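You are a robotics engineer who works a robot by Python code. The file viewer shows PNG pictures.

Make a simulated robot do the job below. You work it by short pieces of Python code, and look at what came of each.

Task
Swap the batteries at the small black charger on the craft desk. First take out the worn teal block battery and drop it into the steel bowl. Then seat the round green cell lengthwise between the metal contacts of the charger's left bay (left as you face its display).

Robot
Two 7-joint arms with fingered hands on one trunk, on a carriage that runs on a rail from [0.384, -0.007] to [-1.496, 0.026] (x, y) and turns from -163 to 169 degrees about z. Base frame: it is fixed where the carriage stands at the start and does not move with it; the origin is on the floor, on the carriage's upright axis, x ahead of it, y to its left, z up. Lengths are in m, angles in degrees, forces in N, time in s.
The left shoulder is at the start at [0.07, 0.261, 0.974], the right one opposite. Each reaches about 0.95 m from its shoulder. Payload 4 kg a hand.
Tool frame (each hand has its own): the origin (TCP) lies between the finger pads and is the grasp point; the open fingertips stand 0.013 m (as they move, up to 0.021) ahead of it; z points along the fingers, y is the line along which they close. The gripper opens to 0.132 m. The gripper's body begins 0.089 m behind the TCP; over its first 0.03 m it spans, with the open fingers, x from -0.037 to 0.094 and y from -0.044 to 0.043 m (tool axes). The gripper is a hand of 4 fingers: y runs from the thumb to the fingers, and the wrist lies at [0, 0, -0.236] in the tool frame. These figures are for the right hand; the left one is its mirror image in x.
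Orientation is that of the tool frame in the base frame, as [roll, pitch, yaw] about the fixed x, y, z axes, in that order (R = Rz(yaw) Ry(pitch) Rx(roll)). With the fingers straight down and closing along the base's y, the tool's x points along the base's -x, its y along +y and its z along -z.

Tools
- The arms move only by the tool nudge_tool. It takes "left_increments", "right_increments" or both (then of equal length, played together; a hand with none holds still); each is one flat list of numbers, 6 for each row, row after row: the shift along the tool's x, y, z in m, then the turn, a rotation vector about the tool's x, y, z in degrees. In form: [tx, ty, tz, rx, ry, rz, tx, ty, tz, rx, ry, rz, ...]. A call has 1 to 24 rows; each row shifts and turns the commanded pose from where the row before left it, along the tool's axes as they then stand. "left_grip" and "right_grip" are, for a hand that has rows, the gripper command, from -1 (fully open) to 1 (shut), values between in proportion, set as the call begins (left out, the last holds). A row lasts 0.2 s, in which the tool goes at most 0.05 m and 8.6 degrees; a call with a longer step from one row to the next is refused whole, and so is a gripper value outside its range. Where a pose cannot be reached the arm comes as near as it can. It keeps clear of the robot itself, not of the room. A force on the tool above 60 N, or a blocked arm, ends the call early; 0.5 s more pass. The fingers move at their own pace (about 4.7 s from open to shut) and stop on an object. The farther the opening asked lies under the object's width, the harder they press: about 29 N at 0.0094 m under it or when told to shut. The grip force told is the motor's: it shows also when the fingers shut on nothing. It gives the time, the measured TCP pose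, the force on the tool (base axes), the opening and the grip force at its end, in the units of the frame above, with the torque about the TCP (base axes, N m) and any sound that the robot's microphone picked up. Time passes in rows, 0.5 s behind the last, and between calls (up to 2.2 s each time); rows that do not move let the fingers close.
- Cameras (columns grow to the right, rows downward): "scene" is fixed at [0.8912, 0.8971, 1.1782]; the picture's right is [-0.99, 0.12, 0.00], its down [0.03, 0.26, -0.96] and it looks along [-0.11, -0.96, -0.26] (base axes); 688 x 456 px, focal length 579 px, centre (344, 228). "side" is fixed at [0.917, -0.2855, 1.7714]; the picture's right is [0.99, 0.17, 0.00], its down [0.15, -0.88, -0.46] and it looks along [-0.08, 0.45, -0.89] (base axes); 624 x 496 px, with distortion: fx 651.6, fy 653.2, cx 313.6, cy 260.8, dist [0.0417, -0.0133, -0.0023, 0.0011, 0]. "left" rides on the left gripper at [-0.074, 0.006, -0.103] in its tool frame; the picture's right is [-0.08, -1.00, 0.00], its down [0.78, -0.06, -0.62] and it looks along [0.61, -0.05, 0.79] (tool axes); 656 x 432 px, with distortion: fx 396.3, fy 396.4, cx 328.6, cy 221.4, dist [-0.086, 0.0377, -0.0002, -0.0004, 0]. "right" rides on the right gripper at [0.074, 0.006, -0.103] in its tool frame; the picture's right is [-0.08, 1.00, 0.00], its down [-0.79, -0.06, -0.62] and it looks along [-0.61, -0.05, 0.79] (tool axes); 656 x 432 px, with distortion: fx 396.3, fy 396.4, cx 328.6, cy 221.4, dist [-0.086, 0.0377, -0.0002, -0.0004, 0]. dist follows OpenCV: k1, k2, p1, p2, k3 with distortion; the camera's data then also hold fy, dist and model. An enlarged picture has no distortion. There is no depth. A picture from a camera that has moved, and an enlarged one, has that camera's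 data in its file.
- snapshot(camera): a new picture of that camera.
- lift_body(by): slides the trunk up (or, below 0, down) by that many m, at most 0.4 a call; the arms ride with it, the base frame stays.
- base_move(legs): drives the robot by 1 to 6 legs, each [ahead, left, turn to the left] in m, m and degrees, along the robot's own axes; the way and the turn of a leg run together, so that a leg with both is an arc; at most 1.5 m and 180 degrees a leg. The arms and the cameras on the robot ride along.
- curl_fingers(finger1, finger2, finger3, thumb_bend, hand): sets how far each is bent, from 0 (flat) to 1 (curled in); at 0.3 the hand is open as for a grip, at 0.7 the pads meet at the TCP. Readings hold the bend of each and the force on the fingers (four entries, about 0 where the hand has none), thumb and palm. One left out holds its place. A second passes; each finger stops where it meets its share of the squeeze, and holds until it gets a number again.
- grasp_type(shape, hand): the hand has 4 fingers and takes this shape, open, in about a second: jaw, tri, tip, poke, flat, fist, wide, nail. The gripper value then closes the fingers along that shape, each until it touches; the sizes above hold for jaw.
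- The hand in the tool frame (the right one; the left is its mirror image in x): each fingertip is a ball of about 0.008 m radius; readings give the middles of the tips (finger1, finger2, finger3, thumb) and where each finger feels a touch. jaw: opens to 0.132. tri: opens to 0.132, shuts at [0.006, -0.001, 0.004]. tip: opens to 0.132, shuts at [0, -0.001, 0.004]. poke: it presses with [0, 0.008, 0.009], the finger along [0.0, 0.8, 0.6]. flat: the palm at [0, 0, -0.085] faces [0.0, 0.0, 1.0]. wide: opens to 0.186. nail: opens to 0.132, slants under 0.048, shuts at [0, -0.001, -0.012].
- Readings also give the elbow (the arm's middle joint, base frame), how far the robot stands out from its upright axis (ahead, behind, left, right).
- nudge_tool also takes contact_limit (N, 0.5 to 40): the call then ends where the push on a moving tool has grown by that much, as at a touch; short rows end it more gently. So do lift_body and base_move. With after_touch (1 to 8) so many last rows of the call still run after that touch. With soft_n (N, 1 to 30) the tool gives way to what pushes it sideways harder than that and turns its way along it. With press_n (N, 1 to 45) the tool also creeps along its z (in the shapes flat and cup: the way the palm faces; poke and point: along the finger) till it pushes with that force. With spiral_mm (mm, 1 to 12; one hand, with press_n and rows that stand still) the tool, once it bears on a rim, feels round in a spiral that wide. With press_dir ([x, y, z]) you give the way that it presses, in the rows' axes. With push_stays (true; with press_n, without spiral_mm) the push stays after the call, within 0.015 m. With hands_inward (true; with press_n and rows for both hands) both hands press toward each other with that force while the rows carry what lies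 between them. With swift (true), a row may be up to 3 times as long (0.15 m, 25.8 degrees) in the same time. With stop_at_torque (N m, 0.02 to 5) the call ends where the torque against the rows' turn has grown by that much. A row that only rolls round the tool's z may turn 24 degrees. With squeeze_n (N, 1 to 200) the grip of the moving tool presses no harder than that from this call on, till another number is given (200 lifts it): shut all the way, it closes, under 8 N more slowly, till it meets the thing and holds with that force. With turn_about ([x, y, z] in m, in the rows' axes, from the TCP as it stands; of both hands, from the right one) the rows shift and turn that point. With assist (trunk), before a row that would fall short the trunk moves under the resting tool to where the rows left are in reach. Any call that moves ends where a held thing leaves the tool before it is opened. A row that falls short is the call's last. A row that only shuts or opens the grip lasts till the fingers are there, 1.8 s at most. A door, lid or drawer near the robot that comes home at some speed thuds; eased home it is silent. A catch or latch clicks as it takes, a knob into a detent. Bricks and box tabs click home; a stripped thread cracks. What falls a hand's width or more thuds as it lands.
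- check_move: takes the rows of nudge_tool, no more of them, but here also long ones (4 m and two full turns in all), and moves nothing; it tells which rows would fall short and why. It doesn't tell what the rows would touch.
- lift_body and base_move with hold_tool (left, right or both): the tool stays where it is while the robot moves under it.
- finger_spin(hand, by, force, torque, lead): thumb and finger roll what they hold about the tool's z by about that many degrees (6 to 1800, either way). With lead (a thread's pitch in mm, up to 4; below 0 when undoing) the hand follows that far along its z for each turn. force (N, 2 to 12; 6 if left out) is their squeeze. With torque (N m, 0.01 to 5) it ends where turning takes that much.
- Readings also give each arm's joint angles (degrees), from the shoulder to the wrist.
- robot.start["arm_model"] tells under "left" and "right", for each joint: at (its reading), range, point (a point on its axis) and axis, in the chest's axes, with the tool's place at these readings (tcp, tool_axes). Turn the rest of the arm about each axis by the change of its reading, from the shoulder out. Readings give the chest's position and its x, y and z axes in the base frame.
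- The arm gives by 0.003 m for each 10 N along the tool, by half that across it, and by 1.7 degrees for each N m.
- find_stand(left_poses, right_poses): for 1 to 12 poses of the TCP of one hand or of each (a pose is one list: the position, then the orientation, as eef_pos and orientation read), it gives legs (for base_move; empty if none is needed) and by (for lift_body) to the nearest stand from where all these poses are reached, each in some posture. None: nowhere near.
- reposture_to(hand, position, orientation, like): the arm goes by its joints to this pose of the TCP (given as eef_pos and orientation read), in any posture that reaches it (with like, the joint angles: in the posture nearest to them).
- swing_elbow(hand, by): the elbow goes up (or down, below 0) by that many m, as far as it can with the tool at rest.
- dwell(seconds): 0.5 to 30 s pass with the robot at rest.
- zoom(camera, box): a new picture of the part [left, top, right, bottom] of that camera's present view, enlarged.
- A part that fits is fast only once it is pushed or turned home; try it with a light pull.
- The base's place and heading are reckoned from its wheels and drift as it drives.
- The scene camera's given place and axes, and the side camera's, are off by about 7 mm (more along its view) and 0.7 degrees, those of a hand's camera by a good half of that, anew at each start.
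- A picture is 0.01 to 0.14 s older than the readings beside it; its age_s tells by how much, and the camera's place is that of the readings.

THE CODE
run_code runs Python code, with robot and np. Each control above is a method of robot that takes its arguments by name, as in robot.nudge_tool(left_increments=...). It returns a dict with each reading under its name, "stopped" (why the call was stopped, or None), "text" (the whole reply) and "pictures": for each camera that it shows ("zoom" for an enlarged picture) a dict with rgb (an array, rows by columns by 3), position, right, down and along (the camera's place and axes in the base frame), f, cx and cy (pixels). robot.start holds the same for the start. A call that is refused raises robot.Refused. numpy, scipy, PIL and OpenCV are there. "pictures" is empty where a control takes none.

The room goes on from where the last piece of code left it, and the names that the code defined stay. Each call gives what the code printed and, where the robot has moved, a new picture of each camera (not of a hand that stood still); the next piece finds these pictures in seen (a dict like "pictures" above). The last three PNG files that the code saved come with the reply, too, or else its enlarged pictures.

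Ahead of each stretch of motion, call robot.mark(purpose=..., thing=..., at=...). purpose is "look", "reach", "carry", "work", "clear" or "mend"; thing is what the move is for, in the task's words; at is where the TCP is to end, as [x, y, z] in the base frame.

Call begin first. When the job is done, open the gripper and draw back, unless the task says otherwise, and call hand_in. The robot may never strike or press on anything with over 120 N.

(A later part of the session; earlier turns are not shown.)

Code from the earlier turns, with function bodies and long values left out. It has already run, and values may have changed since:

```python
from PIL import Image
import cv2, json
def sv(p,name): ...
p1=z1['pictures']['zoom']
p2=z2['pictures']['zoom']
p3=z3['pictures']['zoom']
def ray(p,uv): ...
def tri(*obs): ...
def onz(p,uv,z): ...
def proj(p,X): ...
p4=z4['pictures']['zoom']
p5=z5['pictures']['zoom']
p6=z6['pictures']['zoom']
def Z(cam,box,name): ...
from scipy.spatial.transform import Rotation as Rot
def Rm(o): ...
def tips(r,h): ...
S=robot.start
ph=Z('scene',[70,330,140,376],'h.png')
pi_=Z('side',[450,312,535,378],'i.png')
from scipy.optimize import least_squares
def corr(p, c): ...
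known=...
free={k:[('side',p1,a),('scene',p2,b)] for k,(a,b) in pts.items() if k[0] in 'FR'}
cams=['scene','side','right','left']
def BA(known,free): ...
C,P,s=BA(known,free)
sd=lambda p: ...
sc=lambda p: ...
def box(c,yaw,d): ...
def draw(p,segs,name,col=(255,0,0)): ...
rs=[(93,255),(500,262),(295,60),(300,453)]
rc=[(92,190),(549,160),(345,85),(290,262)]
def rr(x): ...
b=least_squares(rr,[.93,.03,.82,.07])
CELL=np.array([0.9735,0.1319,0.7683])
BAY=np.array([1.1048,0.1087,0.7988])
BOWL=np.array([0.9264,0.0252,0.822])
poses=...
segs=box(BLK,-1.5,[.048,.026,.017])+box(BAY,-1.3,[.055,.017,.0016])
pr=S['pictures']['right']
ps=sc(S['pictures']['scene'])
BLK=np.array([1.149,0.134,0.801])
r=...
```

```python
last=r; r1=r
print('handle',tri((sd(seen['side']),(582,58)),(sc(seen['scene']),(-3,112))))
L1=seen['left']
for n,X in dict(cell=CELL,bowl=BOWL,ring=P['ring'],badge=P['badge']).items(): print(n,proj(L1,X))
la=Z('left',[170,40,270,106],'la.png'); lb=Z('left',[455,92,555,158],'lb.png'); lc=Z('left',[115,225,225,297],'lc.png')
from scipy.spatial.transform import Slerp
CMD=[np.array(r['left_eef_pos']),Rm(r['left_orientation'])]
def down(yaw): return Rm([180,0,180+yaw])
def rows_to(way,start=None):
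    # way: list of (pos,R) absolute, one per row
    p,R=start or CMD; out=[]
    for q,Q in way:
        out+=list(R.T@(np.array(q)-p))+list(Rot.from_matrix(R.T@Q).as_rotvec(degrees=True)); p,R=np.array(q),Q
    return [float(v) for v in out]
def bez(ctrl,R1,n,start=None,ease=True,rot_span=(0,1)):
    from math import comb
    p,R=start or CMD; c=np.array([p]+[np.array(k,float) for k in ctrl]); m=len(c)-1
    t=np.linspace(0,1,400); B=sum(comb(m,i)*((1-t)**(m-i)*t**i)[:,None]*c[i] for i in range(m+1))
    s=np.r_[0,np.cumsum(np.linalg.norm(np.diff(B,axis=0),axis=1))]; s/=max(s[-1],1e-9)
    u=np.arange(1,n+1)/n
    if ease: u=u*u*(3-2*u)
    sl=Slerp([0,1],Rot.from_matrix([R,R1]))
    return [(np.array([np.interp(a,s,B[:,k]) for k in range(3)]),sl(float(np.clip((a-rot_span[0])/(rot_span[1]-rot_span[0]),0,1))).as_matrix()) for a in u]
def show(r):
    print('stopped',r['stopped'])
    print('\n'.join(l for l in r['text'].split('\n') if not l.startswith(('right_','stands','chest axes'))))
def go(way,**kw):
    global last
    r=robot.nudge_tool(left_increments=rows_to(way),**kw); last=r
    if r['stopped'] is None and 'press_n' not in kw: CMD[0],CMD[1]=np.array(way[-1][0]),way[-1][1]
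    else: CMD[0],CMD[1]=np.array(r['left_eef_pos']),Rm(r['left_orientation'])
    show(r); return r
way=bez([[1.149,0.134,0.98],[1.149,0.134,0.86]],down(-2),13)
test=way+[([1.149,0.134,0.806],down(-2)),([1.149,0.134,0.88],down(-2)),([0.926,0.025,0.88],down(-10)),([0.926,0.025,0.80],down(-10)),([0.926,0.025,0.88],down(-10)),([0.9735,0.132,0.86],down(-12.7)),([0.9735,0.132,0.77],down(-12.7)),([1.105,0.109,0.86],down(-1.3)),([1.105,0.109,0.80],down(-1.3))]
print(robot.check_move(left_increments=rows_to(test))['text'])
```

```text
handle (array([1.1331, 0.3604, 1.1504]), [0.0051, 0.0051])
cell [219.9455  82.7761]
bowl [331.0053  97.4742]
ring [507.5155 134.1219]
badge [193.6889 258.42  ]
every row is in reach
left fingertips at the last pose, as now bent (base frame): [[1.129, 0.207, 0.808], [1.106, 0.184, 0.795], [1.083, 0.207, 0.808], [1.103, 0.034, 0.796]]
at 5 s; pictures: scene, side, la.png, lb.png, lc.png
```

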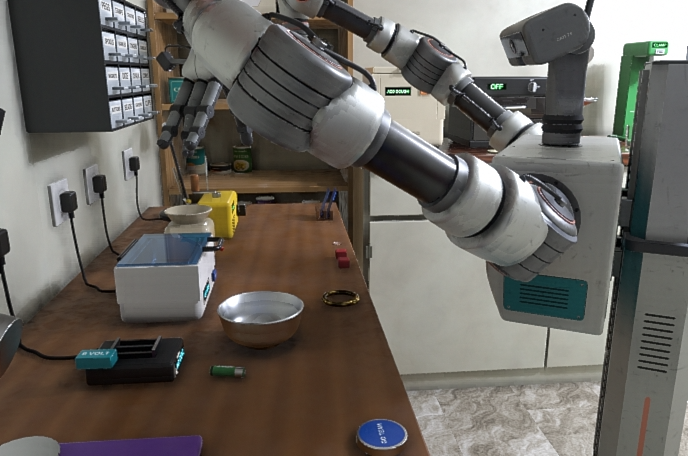

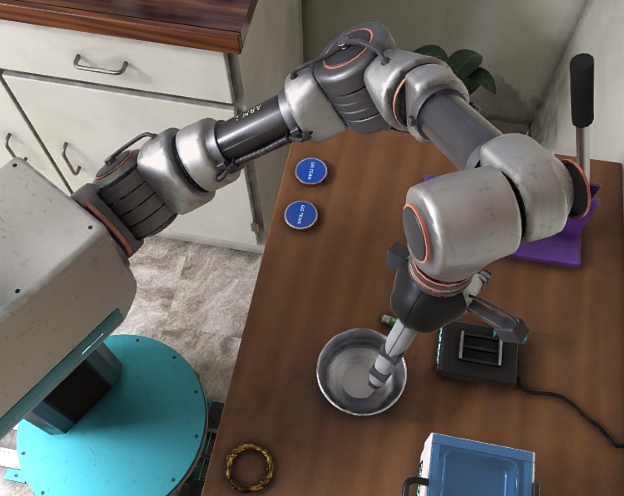

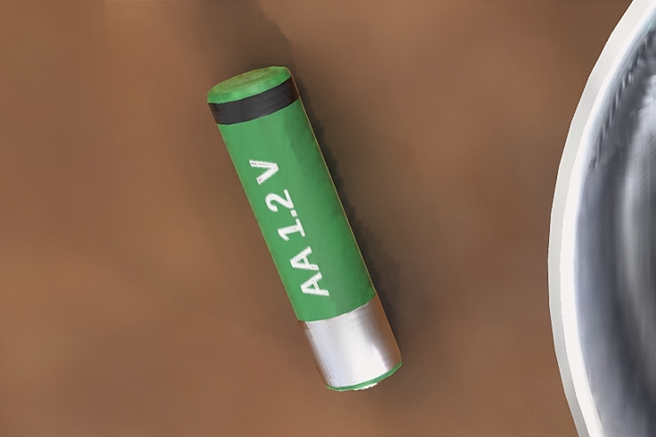

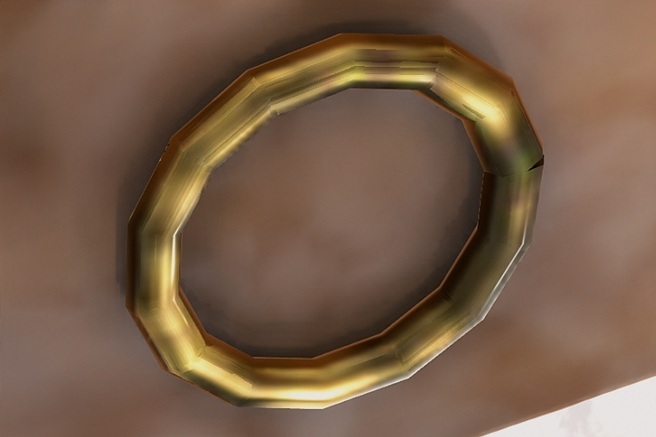

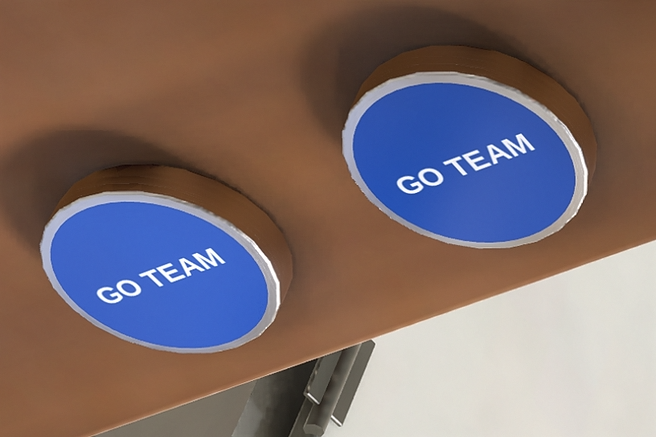

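```python
def circ(p,T,name,rad=.008):
    im=p['rgb'].copy()
    for t in T:
        u=proj(p,t);d=(t-np.array(p['position']))@p['along']
        cv2.circle(im,(int(u[0]*16),int(u[1]*16)),int(16*p['f']*rad/d),(255,0,0),1,cv2.LINE_AA,4);print(name,t,u,'mm/px',1000*d/p['f'])
    Image.fromarray(im).save(name)
T1=tips(last,'left')
qa=Z('scene',[140,95,240,161],'qa.png');circ(sc(qa),T1,'qa.png')
qb=Z('side',[340,330,430,402],'qb.png');circ(sd(qb),T1,'qb.png')
qc=Z('side',[440,250,530,322],'qc.png');circ(sd(qc),T1,'qc.png')
```

```text
qa.png [1.0498 0.0735 1.0862] [147.1134 341.4286] mm/px 0.1992327697820448
qa.png [1.0181 0.0654 1.0731] [320.5109 398.9414] mm/px 0.20288516852465413
qa.png [1.0094 0.0975 1.0865] [336.8894 350.0591] mm/px 0.19454632979867395
qa.png [ 0.943  -0.064   1.0743] [725.4952 318.0507] mm/px 0.23610730309504474
qb.png [1.0498 0.0735 1.0862] [1010.8577 -360.219 ] mm/px 0.16822069745766113
qb.png [1.0181 0.0654 1.0731] [ 803.9518 -312.4089] mm/px 0.1705682309908441
qb.png [1.0094 0.0975 1.0865] [ 780.7719 -520.2377] mm/px 0.17126438110440598
qb.png [ 0.943  -0.064   1.0743] [275.5313 343.2205] mm/px 0.15878626214468375
qc.png [1.0498 0.0735 1.0862] [322.4319 191.8166] mm/px 0.16802696348645726
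qc.png [1.0181 0.0654 1.0731] [115.2874 239.6818] mm/px 0.17037179344629402
qc.png [1.0094 0.0975 1.0865] [92.0809 31.6134] mm/px 0.17106714182779742
qc.png [ 0.943  -0.064   1.0743] [-413.7423  896.0672] mm/px 0.15860339348700472
at 5 s; pictures: qa.png, qb.png, qc.png
```

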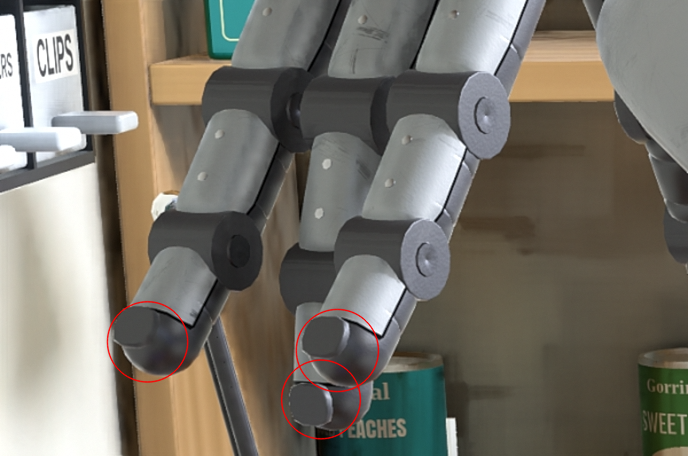

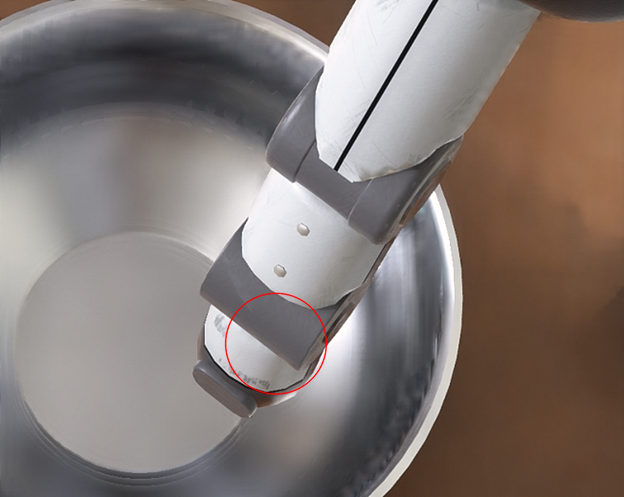

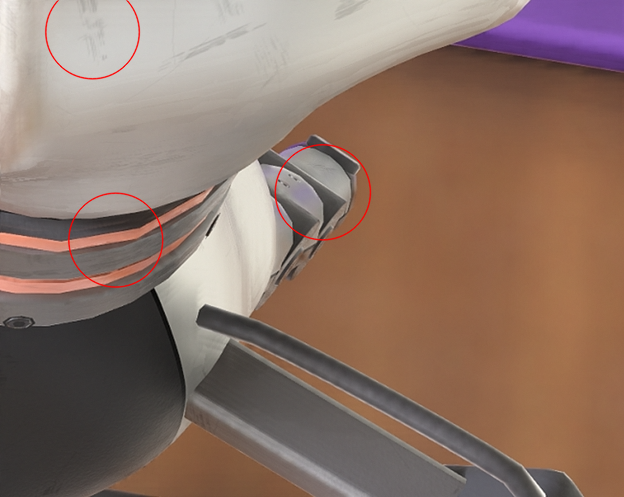

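```python
G=lambda w: float(1-w/0.066)
robot.mark(purpose='reach',thing='worn teal block battery',at=[1.151,0.134,0.806])
r=go(bez([[1.151,0.134,0.98],[1.151,0.134,0.85]],down(-2),14),left_grip=G(0.05))
r2=r;L2=seen['left']
T=tips(last,'left')
qa=Z('scene',[50,290,190,383],'qa.png');circ(sc(qa),T,'qa.png')
ld=Z('left',[215,20,455,178],'ld.png')
```

```text
stopped None
time_s: 8.3
left_eef_pos: [1.1505, 0.1358, 0.8515]
left_orientation: [-179.9, 0.1, 178.1]
left_wrist_force: [-0.3, 0.2, 0.1]
left_wrist_torque: [0.03, -0.04, 0.01]
left_finger_gap: 0.0506
left_gripper_force: 0.0
left_shape: tip
left_bend: [0.02, 0.55, 0.02, 0.55]
left_finger forces: [0.0, 0.0, 0.0, 0.0, 0.0, 0.0]
left_fingertips: [[-0.0226, 0.0998, -0.0094], [-0.0004, 0.0331, 0.0051], [0.0227, 0.0997, -0.0099], [-0.0001, -0.0361, 0.0026]]
left_joint angles: [120.7, 57.5, -123.1, 65.1, -72.7, 91.0, -59.0]
left_elbow: [0.8936, 0.3459, 1.0734]
left joints allow a turn about the tool's z of: [110.0, -230.0]
trunk travel left (down, up): [-0.451, 0.489]
robot x, y, heading: [0.3798, -0.0069, -29.9]
chest position: [0.3801, -0.0071, 0.9726]
qa.png [1.1764 0.2348 0.8608] [-41.5295 314.1583] mm/px 0.24018775911887072
qa.png [1.152  0.1689 0.8463] [159.156  243.6759] mm/px 0.26475179018608386
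qa.png [1.1311 0.2362 0.8612] [153.0786 304.3711] mm/px 0.2414333968513131
qa.png [1.1494 0.0997 0.849 ] [244.0986 129.8987] mm/px 0.288027189888639
at 8 s; pictures: scene, left, side, qa.png, ld.png
```

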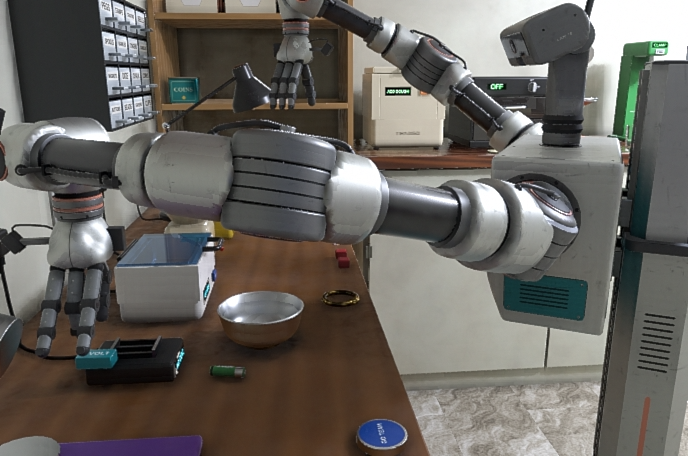

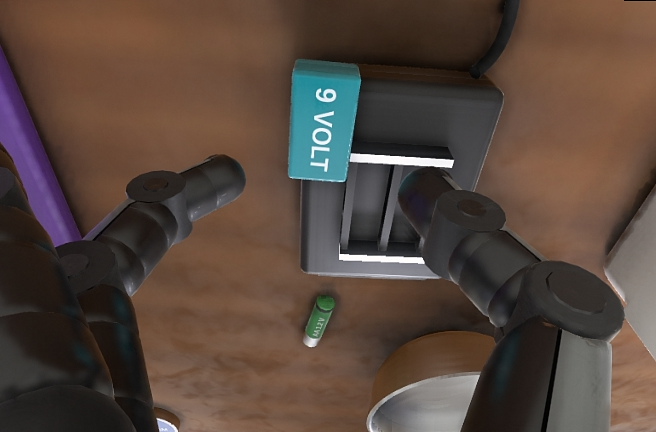

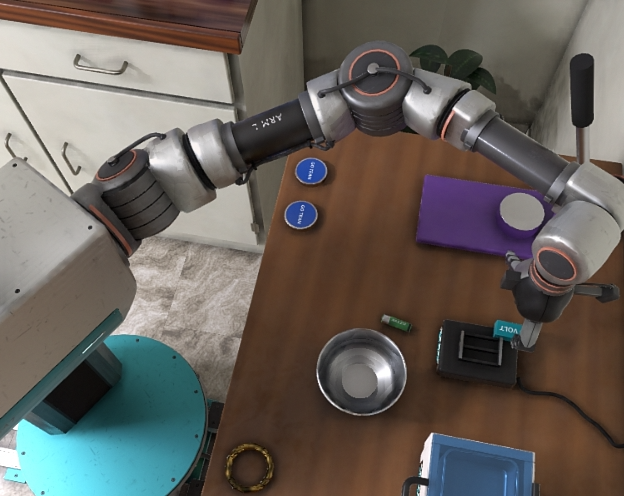

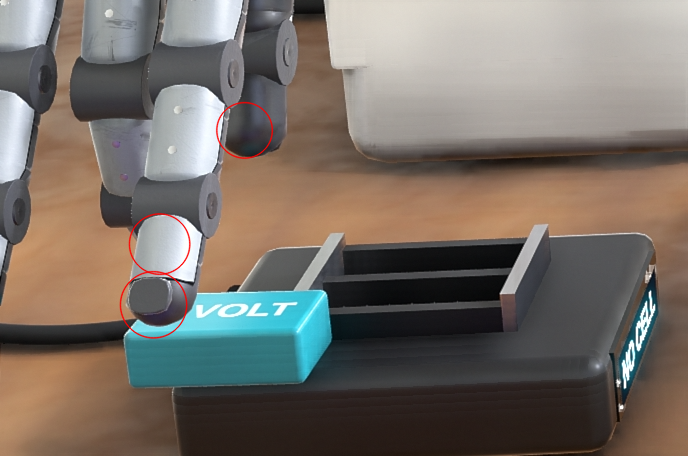

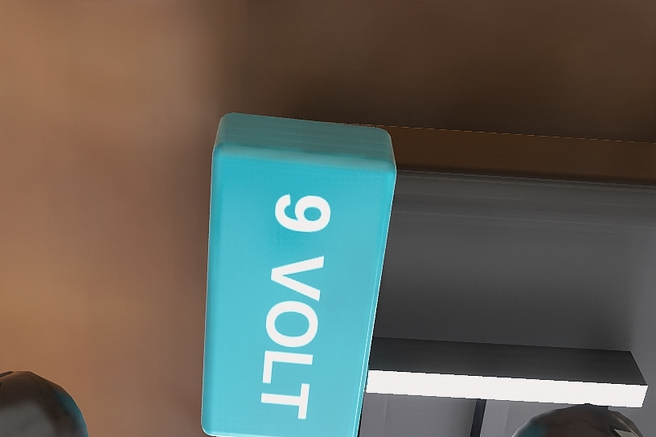

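```python
rs_=robot.snapshot(camera='left');print(rs_['text'],rs_.keys())
print(L2['position'],ld['position'],r2['pictures']['left']['position'] if r2['pictures'] else None)
le=Z('left',[300,135,500,275],'le.png')
lf=Z('left',[150,120,330,240],'lf.png')
qd=Z('side',[475,295,565,367],'qd.png');circ(sd(qd),T,'qd.png')
```

```text
taken dict_keys(['stopped', 'text', 'taken', 'pictures'])
[ 1.0488 -0.0303  1.1819] [1.2252 0.1388 0.9544] None
qd.png [1.1764 0.2348 0.8608] [ 451.5841 -239.5168] mm/px 0.22599093413993096
qd.png [1.152  0.1689 0.8463] [317.8261  34.06  ] mm/px 0.2227135519237093
qd.png [1.1311 0.2362 0.8612] [ 249.8495 -274.8182] mm/px 0.22685087745197094
qd.png [1.1494 0.0997 0.849 ] [301.2536 317.8684] mm/px 0.21537719626932122
at 8 s; pictures: le.png, lf.png, qd.png
```

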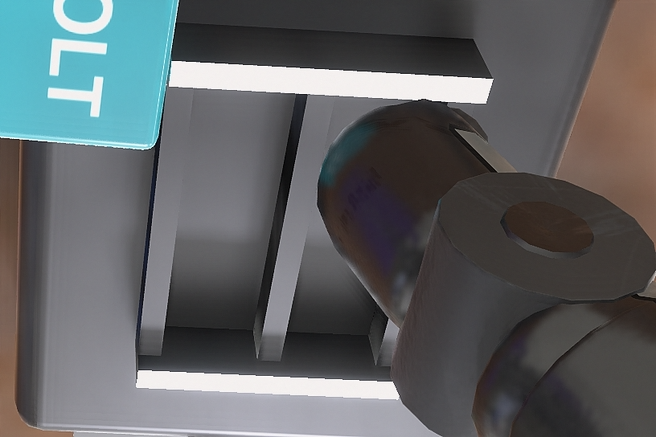

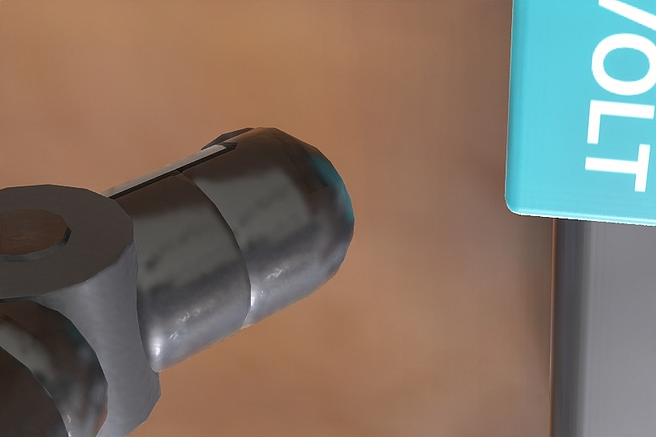

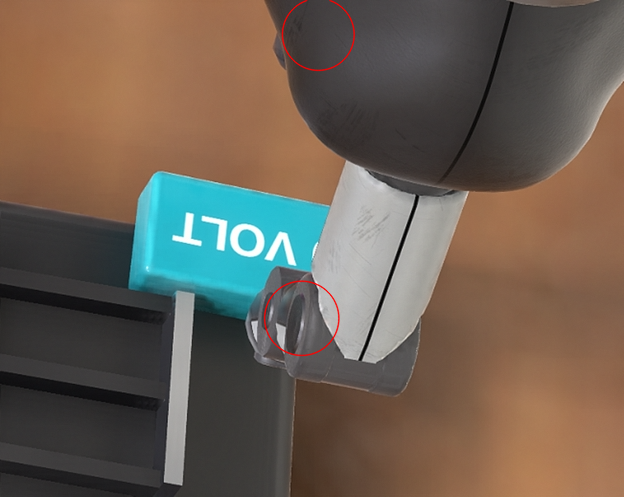

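```python
L2=seen['left']; qa2=qa; T2=T
qa1=robot.zoom(camera='scene',box=[140,95,240,161])['pictures']['zoom']
lg=Z('left',[285,285,360,355],'lg.png')
known2=[('scene',qa1,(156,336),T1[0]),('scene',qa1,(333,392),T1[1]),('scene',qa1,(343,349),T1[2]),('side',qb,(254,353),T1[3]),('side',qc,(312,190),T1[0]),
('scene',qa2,(259,127),T2[3]),('scene',qa2,(164,296),T2[2]),('side',qd,(284,325),T2[3]),('left',lf,(265,214),T2[1]),('left',le,(398,183),T2[3])]
free['R-o'].append(('left',le,(492,79)));free['R-i'].append(('left',le,(487,103)));free['F+i'].append(('left',le,(138,370)));free['F+o'].append(('left',le,(137,387)))
free['ring'].append(('left',lb,(335,223)));free['badge'].append(('left',lc,(466,162)))
def Dx(d,X): 
    c=np.array([.38,0,0]);return Rm([0,0,np.degrees(d[2])])@(np.array(X)-c)+c+[d[0],d[1],0]
def Dc(d,p):
    q=dict(p);R=Rm([0,0,np.degrees(d[2])]);q['position']=Dx(d,p['position'])
    for k in('right','down','along'):q[k]=R@np.array(p[k])
    return q
def cam(c,p,C,d):
    q=corr(p,C[c]); return q if c=='left' else Dc(d,q)
def BA2():
    names=list(free);X0=[tri(*[(p,uv) for _,p,uv in free[n]])[0] for n in names]
    def res(x):
        C={c:x[6*i:6*i+6] for i,c in enumerate(cams)};d=x[24:27];r=list(d/[.004,.004,.005])
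        for c in cams:
            k=1 if c in('scene','side') else .55
            r+=list(C[c][:3]/(k*np.array([.005,.005,.008])))+list(C[c][3:]/(k*np.radians(.5)))
        for c,p,uv,X in known:
            o,v=ray(cam(c,p,C,d),uv);r+=list(np.cross(Dx(d,X)-o,v)/.0015)
        for c,p,uv,X in known2:
            o,v=ray(cam(c,p,C,d),uv);r+=list(np.cross(X-o,v)/(.0006 if c=='left' else .0012))
        for i,n in enumerate(names):
            X=x[27+3*i:30+3*i]
            for c,p,uv in free[n]:
                o,v=ray(cam(c,p,C,d),uv);r+=list(np.cross(X-o,v)/(.0012 if n in('badge','ring') else .0006))
        return np.array(r)
    s=least_squares(res,np.r_[np.zeros(27),np.ravel(X0)],x_scale=.001)
    return {c:s.x[6*i:6*i+6] for i,c in enumerate(cams)},s.x[24:27],{n:s.x[27+3*i:30+3*i] for i,n in enumerate(names)},s
C,D,P,s=BA2();print(s.cost,D,np.abs(s.fun).max())
for c in C: print(c,C[c][:3],np.degrees(C[c][3:]))
for n in P: print(n,P[n])
sd=lambda p:cam('side',p,C,D); sc=lambda p:cam('scene',p,C,D); lh=lambda p:cam('left',p,C,D)
print('cell ends', onz(sd(p3),(210,231),P['nub'][2]), onz(sd(p3),(442,317),P['nub'][2]), onz(sc(p4),(481,272),P['nub'][2]), onz(sc(p4),(160,256),P['nub'][2]))
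zt=P['F+i'][2]+.005
print('block top',[onz(lh(L2),u,zt) for u in[(292,72),(361,78),(288,178),(346,182)]])
```

```text
14.797017798612192 [ 0.0024 -0.001   0.0031] 1.4128917371455993
scene [-0.0011  0.0017  0.0038] [ 0.555  -0.2784  0.249 ]
side [-0.0057 -0.0031  0.0017] [-0.1508 -0.3206  0.0344]
right [0.     0.0001 0.    ] [-0.0058  0.002   0.0015]
left [ 0.0032  0.0035 -0.0016] [-0.3885 -0.2032 -0.0321]
F+o [1.0753 0.1234 0.8037]
F+i [1.0794 0.1236 0.8038]
F-o [1.0745 0.0773 0.8036]
F-i [1.0788 0.0774 0.8036]
R-i [1.1344 0.0762 0.8039]
R-o [1.1386 0.0764 0.804 ]
ring [ 0.7855 -0.1335  0.7656]
nub [0.9505 0.139  0.7687]
badge [0.7837 0.3103 0.7716]
cell ends [0.9519 0.1381 0.7687] [0.9994 0.1276 0.7687] [0.9521 0.1391 0.7687] [0.9988 0.1286 0.7687]
block top [array([1.1756, 0.1473, 0.8088]), array([1.1744, 0.1214, 0.8088]), array([1.1287, 0.1497, 0.8088]), array([1.1277, 0.1239, 0.8088])]
at 8 s; pictures: lg.png
```

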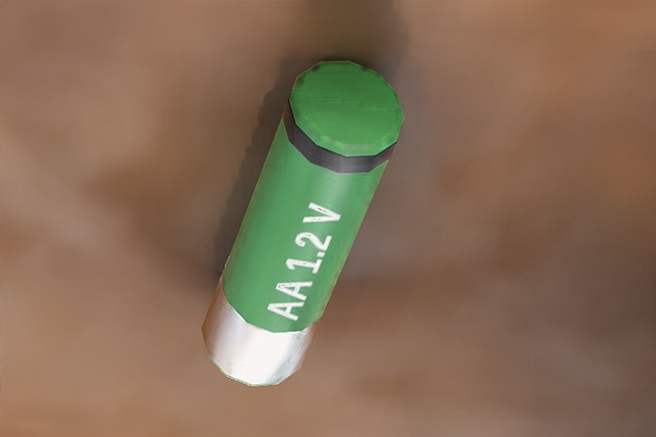

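```python
robot.mark(purpose='reach',thing='worn teal block battery',at=[1.1516,0.137,0.8065])
r=go(bez([[1.1516,0.137,0.825],[1.1516,0.137,0.8065]],down(-2.7),6),left_grip=G(0.04))
if r['stopped'] is None and abs(r['left_wrist_force'][2])<3:
    r=go([(CMD[0].copy(),CMD[1])],left_grip=1,squeeze_n=10)
qa=Z('scene',[50,300,190,393],'qa.png')
```

```text
stopped None
time_s: 10.0
left_eef_pos: [1.1508, 0.1374, 0.8069]
left_orientation: [180.0, -0.1, 177.6]
left_wrist_force: [0.1, -1.1, -0.4]
left_wrist_torque: [-0.03, -0.01, -0.02]
left_finger_gap: 0.0384
left_gripper_force: 0.0
left_shape: tip
left_bend: [0.01, 0.58, 0.01, 0.59]
left_finger forces: [0.0, 0.0, 0.0, 0.0, 0.0, 0.0]
left_fingertips: [[-0.0235, 0.1022, -0.0109], [0.0, 0.0276, 0.0045], [0.0232, 0.1024, -0.0108], [-0.0001, -0.0287, 0.004]]
left_joint angles: [116.6, 58.9, -123.0, 67.1, -73.8, 86.5, -58.9]
left_elbow: [0.895, 0.3513, 1.0553]
left joints allow a turn about the tool's z of: [110.0, -230.0]
trunk travel left (down, up): [-0.451, 0.489]
robot x, y, heading: [0.3798, -0.0069, -29.9]
chest position: [0.3802, -0.007, 0.9726]
stopped None
time_s: 11.7
left_eef_pos: [1.1508, 0.1374, 0.8066]
left_orientation: [-180.0, -0.2, 177.4]
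left_wrist_force: [0.7, -0.3, 0.1]
left_mean force: [-0.02, -0.11, 0.21]
left_wrist_torque: [0.0, -0.04, 0.02]
left_finger_gap: 0.0214
left_gripper_force: 10.0
left_shape: tip
left_bend: [0.14, 0.63, 0.14, 0.64]
left_finger forces: [0.0, 8.8, 0.1, 0.0, 9.0, 0.0]
left_fingertips: [[-0.0229, 0.0907, -0.0034], [0.0003, 0.0191, 0.0053], [0.0233, 0.0911, -0.0035], [-0.0007, -0.0188, 0.0025]]
left_touch: [-, [0.0001, 0.0142, 0.005], -, [-0.0001, -0.0121, 0.0043]]
left_joint angles: [116.6, 59.0, -123.0, 67.1, -73.8, 86.5, -58.9]
left_elbow: [0.895, 0.3513, 1.0553]
left joints allow a turn about the tool's z of: [110.0, -230.0]
trunk travel left (down, up): [-0.451, 0.489]
robot x, y, heading: [0.3798, -0.0069, -29.9]
chest position: [0.3802, -0.007, 0.9726]
at 12 s; pictures: scene, left, side, qa.png
```

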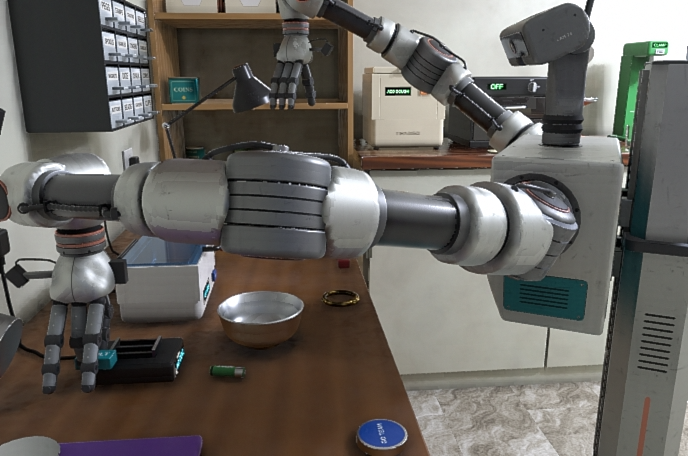

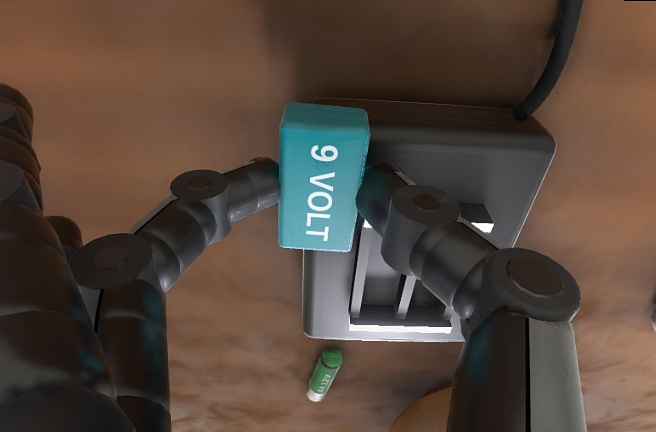

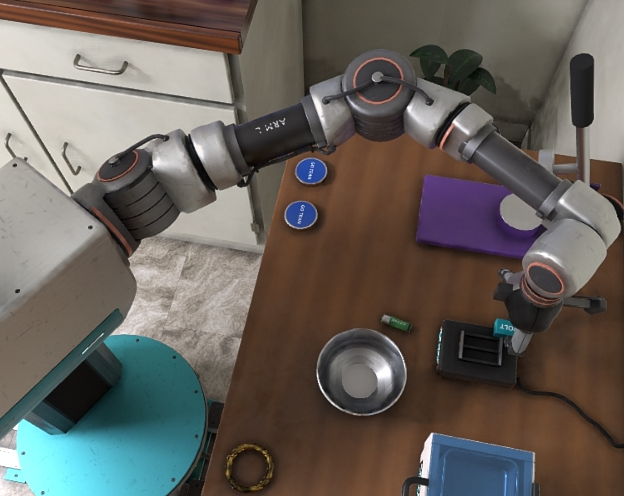

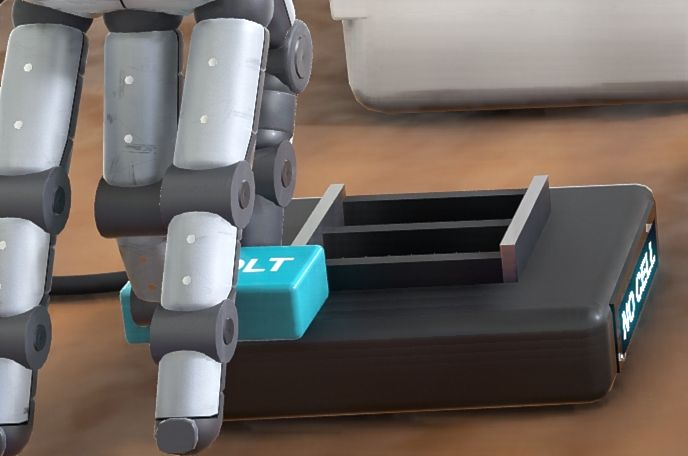

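```python
L3=seen['left'];r3=last
lj=Z('left',[330,180,530,345],'lj.png')
BOWL=Dx(D,[0.9264,0.0252,0.822]);print(BOWL)
tgt=[float(BOWL[0]+.001),float(BOWL[1]+.008),0.81]
robot.mark(purpose='carry',thing='worn teal block battery',at=tgt)
p0=CMD[0].copy()
r=go([(p0+[0,0,h],CMD[1]) for h in(.004,.012,.024)])
if r['stopped'] is None and abs(r['left_wrist_force'][2])<2 and r['left_finger_gap']>.018:
    r=go(bez([[1.13,0.128,0.90],[0.95,0.043,0.90],[tgt[0],tgt[1],0.93],[tgt[0],tgt[1],0.87],tgt],down(-10),14))
```

```text
[0.9287 0.0259 0.822 ]
stopped None
time_s: 12.7
left_eef_pos: [1.1518, 0.1384, 0.8306]
left_orientation: [-180.0, -0.2, 177.4]
left_wrist_force: [-0.5, 0.3, 0.1]
left_wrist_torque: [0.02, 0.04, 0.0]
left_finger_gap: 0.0215
left_gripper_force: 9.5
left_shape: tip
left_bend: [0.25, 0.63, 0.25, 0.64]
left_finger forces: [0.0, 9.2, 0.0, 0.1, 9.1, 0.1]
left_fingertips: [[-0.0231, 0.0796, 0.0034], [0.0003, 0.0191, 0.0053], [0.0221, 0.0784, 0.0032], [-0.0007, -0.0188, 0.0025]]
left_touch: [-, [-0.0003, 0.0139, 0.0048], -, [-0.0005, -0.0119, 0.0031]]
left_joint angles: [118.4, 58.5, -122.1, 66.1, -73.8, 89.3, -59.3]
left_elbow: [0.8949, 0.3523, 1.064]
left joints allow a turn about the tool's z of: [110.0, -230.0]
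trunk travel left (down, up): [-0.451, 0.489]
robot x, y, heading: [0.3798, -0.0069, -29.9]
chest position: [0.3802, -0.0071, 0.9726]
stopped None
time_s: 16.0
left_eef_pos: [0.9291, 0.0337, 0.8112]
left_orientation: [179.9, -0.1, 170.3]
left_wrist_force: [0.0, -0.1, -0.6]
left_wrist_torque: [-0.02, -0.02, 0.0]
left_finger_gap: 0.0215
left_gripper_force: 9.8
left_shape: tip
left_bend: [0.25, 0.63, 0.25, 0.64]
left_finger forces: [0.1, 9.2, 0.1, 0.0, 9.2, 0.1]
left_fingertips: [[-0.0231, 0.0796, 0.0034], [0.0003, 0.0191, 0.0053], [0.0221, 0.0784, 0.0032], [-0.0007, -0.0188, 0.0025]]
left_touch: [-, [0.0, 0.0146, 0.0046], -, [0.0005, -0.0117, 0.0034]]
left_joint angles: [124.3, 59.9, -121.6, 111.5, -75.0, 83.2, -23.8]
left_elbow: [0.8839, 0.3611, 1.0782]
left joints allow a turn about the tool's z of: [150.0, -200.0]
trunk travel left (down, up): [-0.451, 0.489]
robot x, y, heading: [0.3798, -0.0069, -29.9]
chest position: [0.3802, -0.007, 0.9725]
at 16 s; pictures: scene, left, side, lj.png
```

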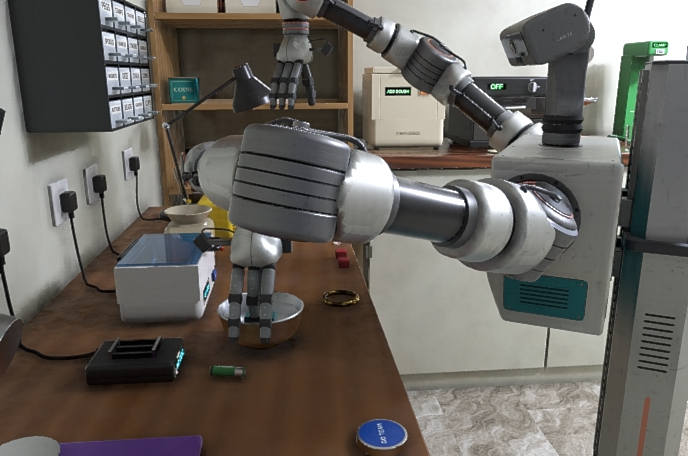

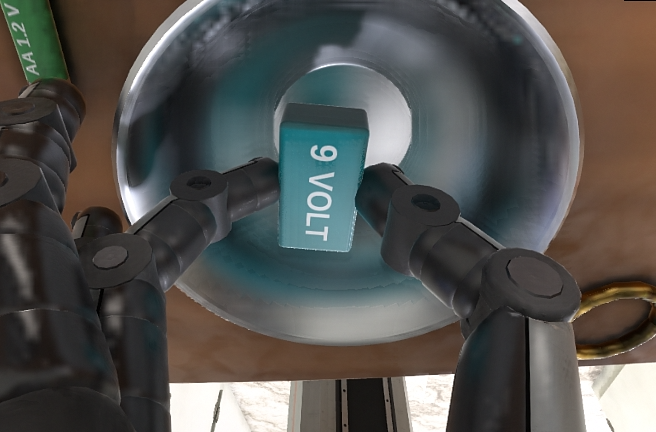

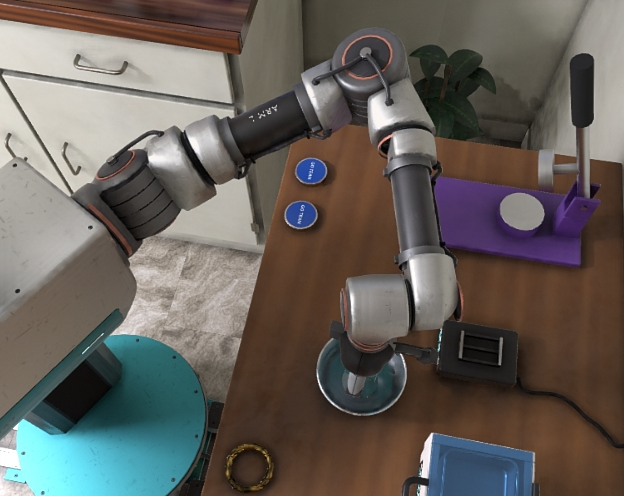

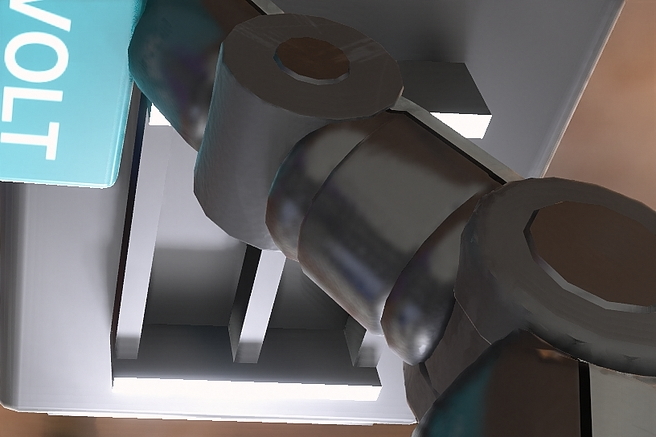

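```python
L4=seen['left'];r4=last
def toolray(p,uv):
    # ray in the tool frame, using the nominal mount and its correction
    q=dict(p);q['position']=MP;q['right'],q['down'],q['along']=MB.T
    return ray(corr(q,C['left']),uv)
Ls=S['pictures']['left'];R0=Rm(S['left_orientation'])
MP=R0.T@(np.array(Ls['position'])-S['left_eef_pos']);MB=R0.T@np.array([Ls['right'],Ls['down'],Ls['along']]).T;print(MP,MB)
MP=np.array([-0.074,0.006,-0.103])
def onx(p,uv,x):
    o,d=toolray(p,uv);return o+d*(x-o[0])/d[0]
for n,uv in dict(fDIP=(198,183),fPIP=(110,253),tIP=(425,202),tMCP=(535,272)).items(): print('gap21',n,onx(L4,uv,-.0105),onx(L4,uv,-.0125))
for n,uv in dict(fDIP=(153,184),tIP=(474,207),tMCP=(575,295)).items(): print('gap50',n,onx(L2,uv,-.0105),onx(L2,uv,-.0125))
for n,uv in dict(tIP=(574,215),tMCP=(579,293)).items(): print('gap132',n,onx(L1,uv,-.0105),onx(L1,uv,-.0125))
lk=Z('left',[340,140,656,432],'lk.png')
qe=Z('side',[300,290,450,420],'qe.png')
qf=Z('scene',[190,260,330,390],'qf.png')
```

```text
[-0.0749  0.0045 -0.1051] [[-0.0781  0.7845  0.6151]
 [-0.997  -0.0622 -0.0472]
 [ 0.0012 -0.617   0.787 ]]
gap21 fDIP [-0.0105  0.0346 -0.0148] [-0.0125  0.0335 -0.0177]
gap21 fPIP [-0.0105  0.0464 -0.0443] [-0.0125  0.045  -0.0463]
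gap21 tIP [-0.0105 -0.0287 -0.0168] [-0.0125 -0.0277 -0.0197]
gap21 tMCP [-0.0105 -0.0505 -0.0424] [-0.0125 -0.0487 -0.0445]
gap50 fDIP [-0.0105  0.0465 -0.0166] [-0.0125  0.0451 -0.0195]
gap50 tIP [-0.0105 -0.0427 -0.0176] [-0.0125 -0.0412 -0.0205]
gap50 tMCP [-0.0105 -0.0572 -0.0492] [-0.0125 -0.0553 -0.051 ]
gap132 tIP [-0.0105 -0.0727 -0.0182] [-0.0125 -0.0703 -0.021 ]
gap132 tMCP [-0.0105 -0.0585 -0.0485] [-0.0125 -0.0566 -0.0504]
at 16 s; pictures: lk.png, qe.png, qf.png
```

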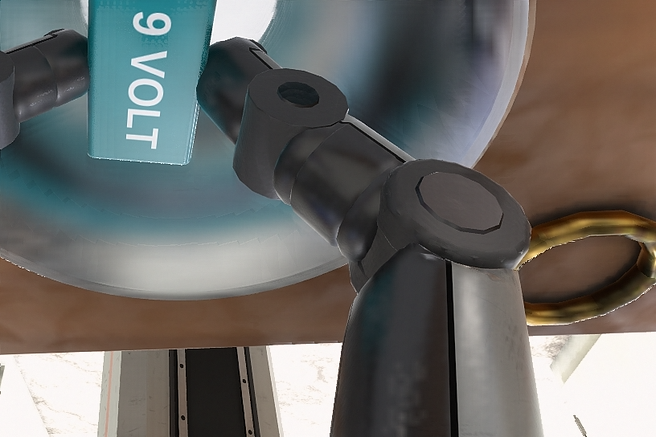

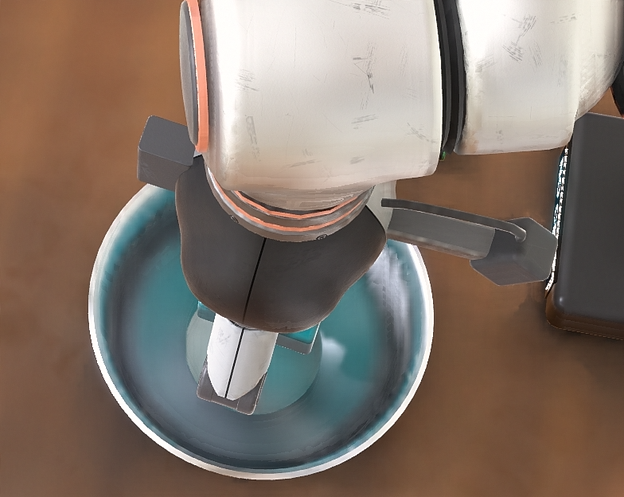

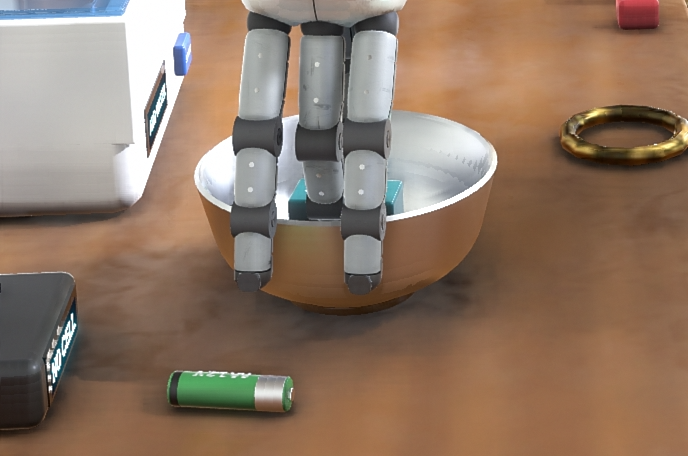

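```python
ps_=sd(S['pictures']['side'])
print('purple',onz(ps_,(417,243),.762),onz(ps_,(579,267),.762))
print('cell rear face',onz(lh(lg),(346,109),.7687),tri((lh(lg),(346,109)),(sd(p3),(442,317)),(lh(la),(249,86)),(sc(p4),(158,256))))
robot.mark(purpose='clear',thing='worn teal block battery',at=tgt)
r=go([(CMD[0].copy(),CMD[1])],left_grip=G(0.04))
```

```text
purple [0.9942 0.2918 0.762 ] [1.2715 0.2908 0.762 ]
cell rear face [0.9968 0.1286 0.7687] (array([0.9992, 0.1279, 0.769 ]), [0.0014, 0.0004, 0.001, 0.0006])
stopped None
time_s: 17.5
left_eef_pos: [0.9291, 0.0337, 0.8116]
left_orientation: [179.9, -0.1, 170.3]
left_wrist_force: [0.5, 0.8, -0.9]
left_mean force: [0.09, 0.11, -0.08]
left_wrist_torque: [0.01, -0.04, 0.03]
left_finger_gap: 0.0389
left_gripper_force: 0.0
left_shape: tip
left_bend: [0.01, 0.58, 0.01, 0.58]
left_finger forces: [0.0, 0.0, 0.1, 0.1, 0.0, 0.0]
left_fingertips: [[-0.0233, 0.1028, -0.0123], [0.0001, 0.0278, 0.0062], [0.0227, 0.1017, -0.0121], [0.0002, -0.0294, 0.0041]]
left_joint angles: [124.3, 59.9, -121.6, 111.5, -75.0, 83.2, -23.8]
left_elbow: [0.8804, 0.3619, 1.0776]
left joints allow a turn about the tool's z of: [150.0, -200.0]
trunk travel left (down, up): [-0.451, 0.489]
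robot x, y, heading: [0.3798, -0.0069, -29.9]
chest position: [0.3802, -0.007, 0.9725]
at 18 s; pictures: scene, left, side
```

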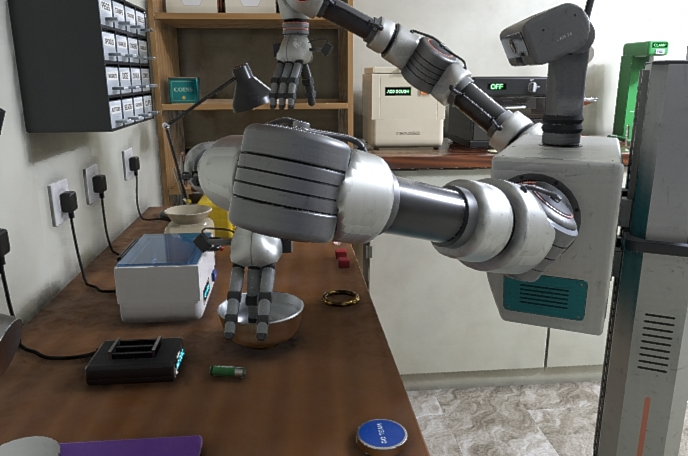

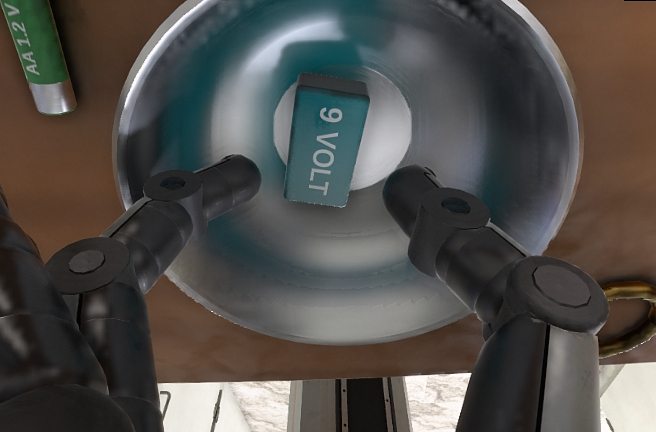

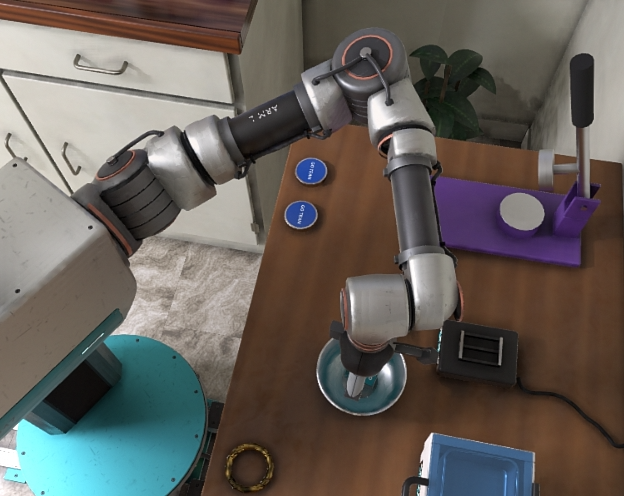

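```python
L5=seen['left']
rim=[onz(lh(L5),u,.8222) for u in[(112,140),(585,130),(345,344),(153,35),(535,20),(230,317),(460,322)]]
b=least_squares(lambda x:[np.linalg.norm(q[:2]-x[:2])-x[2] for q in rim],[.93,.03,.068]);print('rim',b.x,b.fun)
CELL=np.array([0.9755,0.1335,0.7687]);cy=-12.5
U=Rm([0,0,cy])[:,0];V=Rm([0,0,cy])[:,1]
g=CELL+0.024*V
def rimclear(p,R,balls):
    out=[]
    for c,rad in balls:
        q=p+R@np.array(c);d=np.linalg.norm(q[:2]-BOWL[:2])-.067
        out.append(np.hypot(d,max(0,q[2]-.822))-rad)
    return min(out)
balls=[((0,-.04,.004),.008),((0,-.046,-.018),.0095),((0,-.057,-.049),.011),((.011,-.057,-.049),.011),((0,.034,.005),.008),((.023,.1,-.01),.008),((-.023,.1,-.01),.008)]
way=bez([[0.93,0.034,0.885],[0.955,0.095,0.86],[g[0],g[1],0.885],[g[0],g[1],0.812]],down(cy),10)
print([ (np.round(p,3).tolist(),round(rimclear(p,R,balls),3)) for p,R in way], rimclear(np.array([g[0],g[1],.775]),down(cy),balls))
if min(rimclear(p,R,balls) for p,R in way)>.008:
    robot.mark(purpose='reach',thing='round green cell',at=[float(g[0]),float(g[1]),0.776])
    r=go(way,left_grip=G(0.067))
    T=tips(last,'left')
    qa=Z('scene',[160,295,300,388],'qa.png');circ(sc(qa),T,'qa.png')
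    qd=Z('side',[350,280,450,360],'qd.png');circ(sd(qd),T,'qd.png')
```

```text
rim [0.929  0.0235 0.0687] [ 0.0008 -0.0003 -0.0005  0.0005 -0.0009 -0.0012  0.0017]
[([0.93, 0.034, 0.816], np.float64(0.017)), ([0.931, 0.036, 0.83], np.float64(0.015)), ([0.935, 0.046, 0.85], np.float64(0.018)), ([0.944, 0.068, 0.863], np.float64(0.029)), ([0.955, 0.095, 0.866], np.float64(0.044)), ([0.966, 0.122, 0.863], np.float64(0.029)), ([0.975, 0.144, 0.851], np.float64(0.025)), ([0.98, 0.155, 0.832], np.float64(0.025)), ([0.981, 0.157, 0.818], np.float64(0.022)), ([0.981, 0.157, 0.812], np.float64(0.02))] 0.005087730587198452
stopped None
time_s: 19.8
left_eef_pos: [0.9802, 0.1569, 0.8118]
left_orientation: [-179.8, 0.0, 167.8]
left_wrist_force: [-0.1, -0.1, 0.3]
left_wrist_torque: [0.01, 0.0, 0.02]
left_finger_gap: 0.0661
left_gripper_force: 0.1
left_shape: tip
left_bend: [0.02, 0.5, 0.02, 0.5]
left_finger forces: [0.0, 0.0, 0.0, 0.0, 0.0, 0.0]
left_fingertips: [[-0.0234, 0.1008, -0.0101], [0.0005, 0.0408, 0.006], [0.0221, 0.1014, -0.0103], [0.0001, -0.0428, 0.0044]]
left_joint angles: [127.8, 78.5, -121.1, 106.9, -81.3, 93.7, -45.7]
left_elbow: [0.8262, 0.4492, 1.0223]
left joints allow a turn about the tool's z of: [120.0, -220.0]
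trunk travel left (down, up): [-0.451, 0.489]
robot x, y, heading: [0.3798, -0.0069, -29.9]
chest position: [0.3803, -0.007, 0.9725]
qa.png [1.0244 0.2505 0.8215] [ 78.0214 426.4286] mm/px 0.24474942038330463
qa.png [0.9883 0.1969 0.8057] [255.7095 369.3865] mm/px 0.26569276828568605
qa.png [0.98   0.2607 0.8217] [257.9483 435.7144] mm/px 0.24293928396771944
qa.png [0.9711 0.1151 0.8075] [345.1343 224.2051] mm/px 0.29387253052715206
qd.png [1.0244 0.2505 0.8215] [ 546.4075 -185.7985] mm/px 0.26514532553505754
qd.png [0.9883 0.1969 0.8057] [382.2409  -0.448 ] mm/px 0.2634254977233921
qd.png [0.98   0.2607 0.8217] [ 383.5909 -243.8941] mm/px 0.26713052650663444
qd.png [0.9711 0.1151 0.8075] [282.2872 272.4384] mm/px 0.2543081843386475
at 20 s; pictures: scene, left, side, qa.png, qd.png
```

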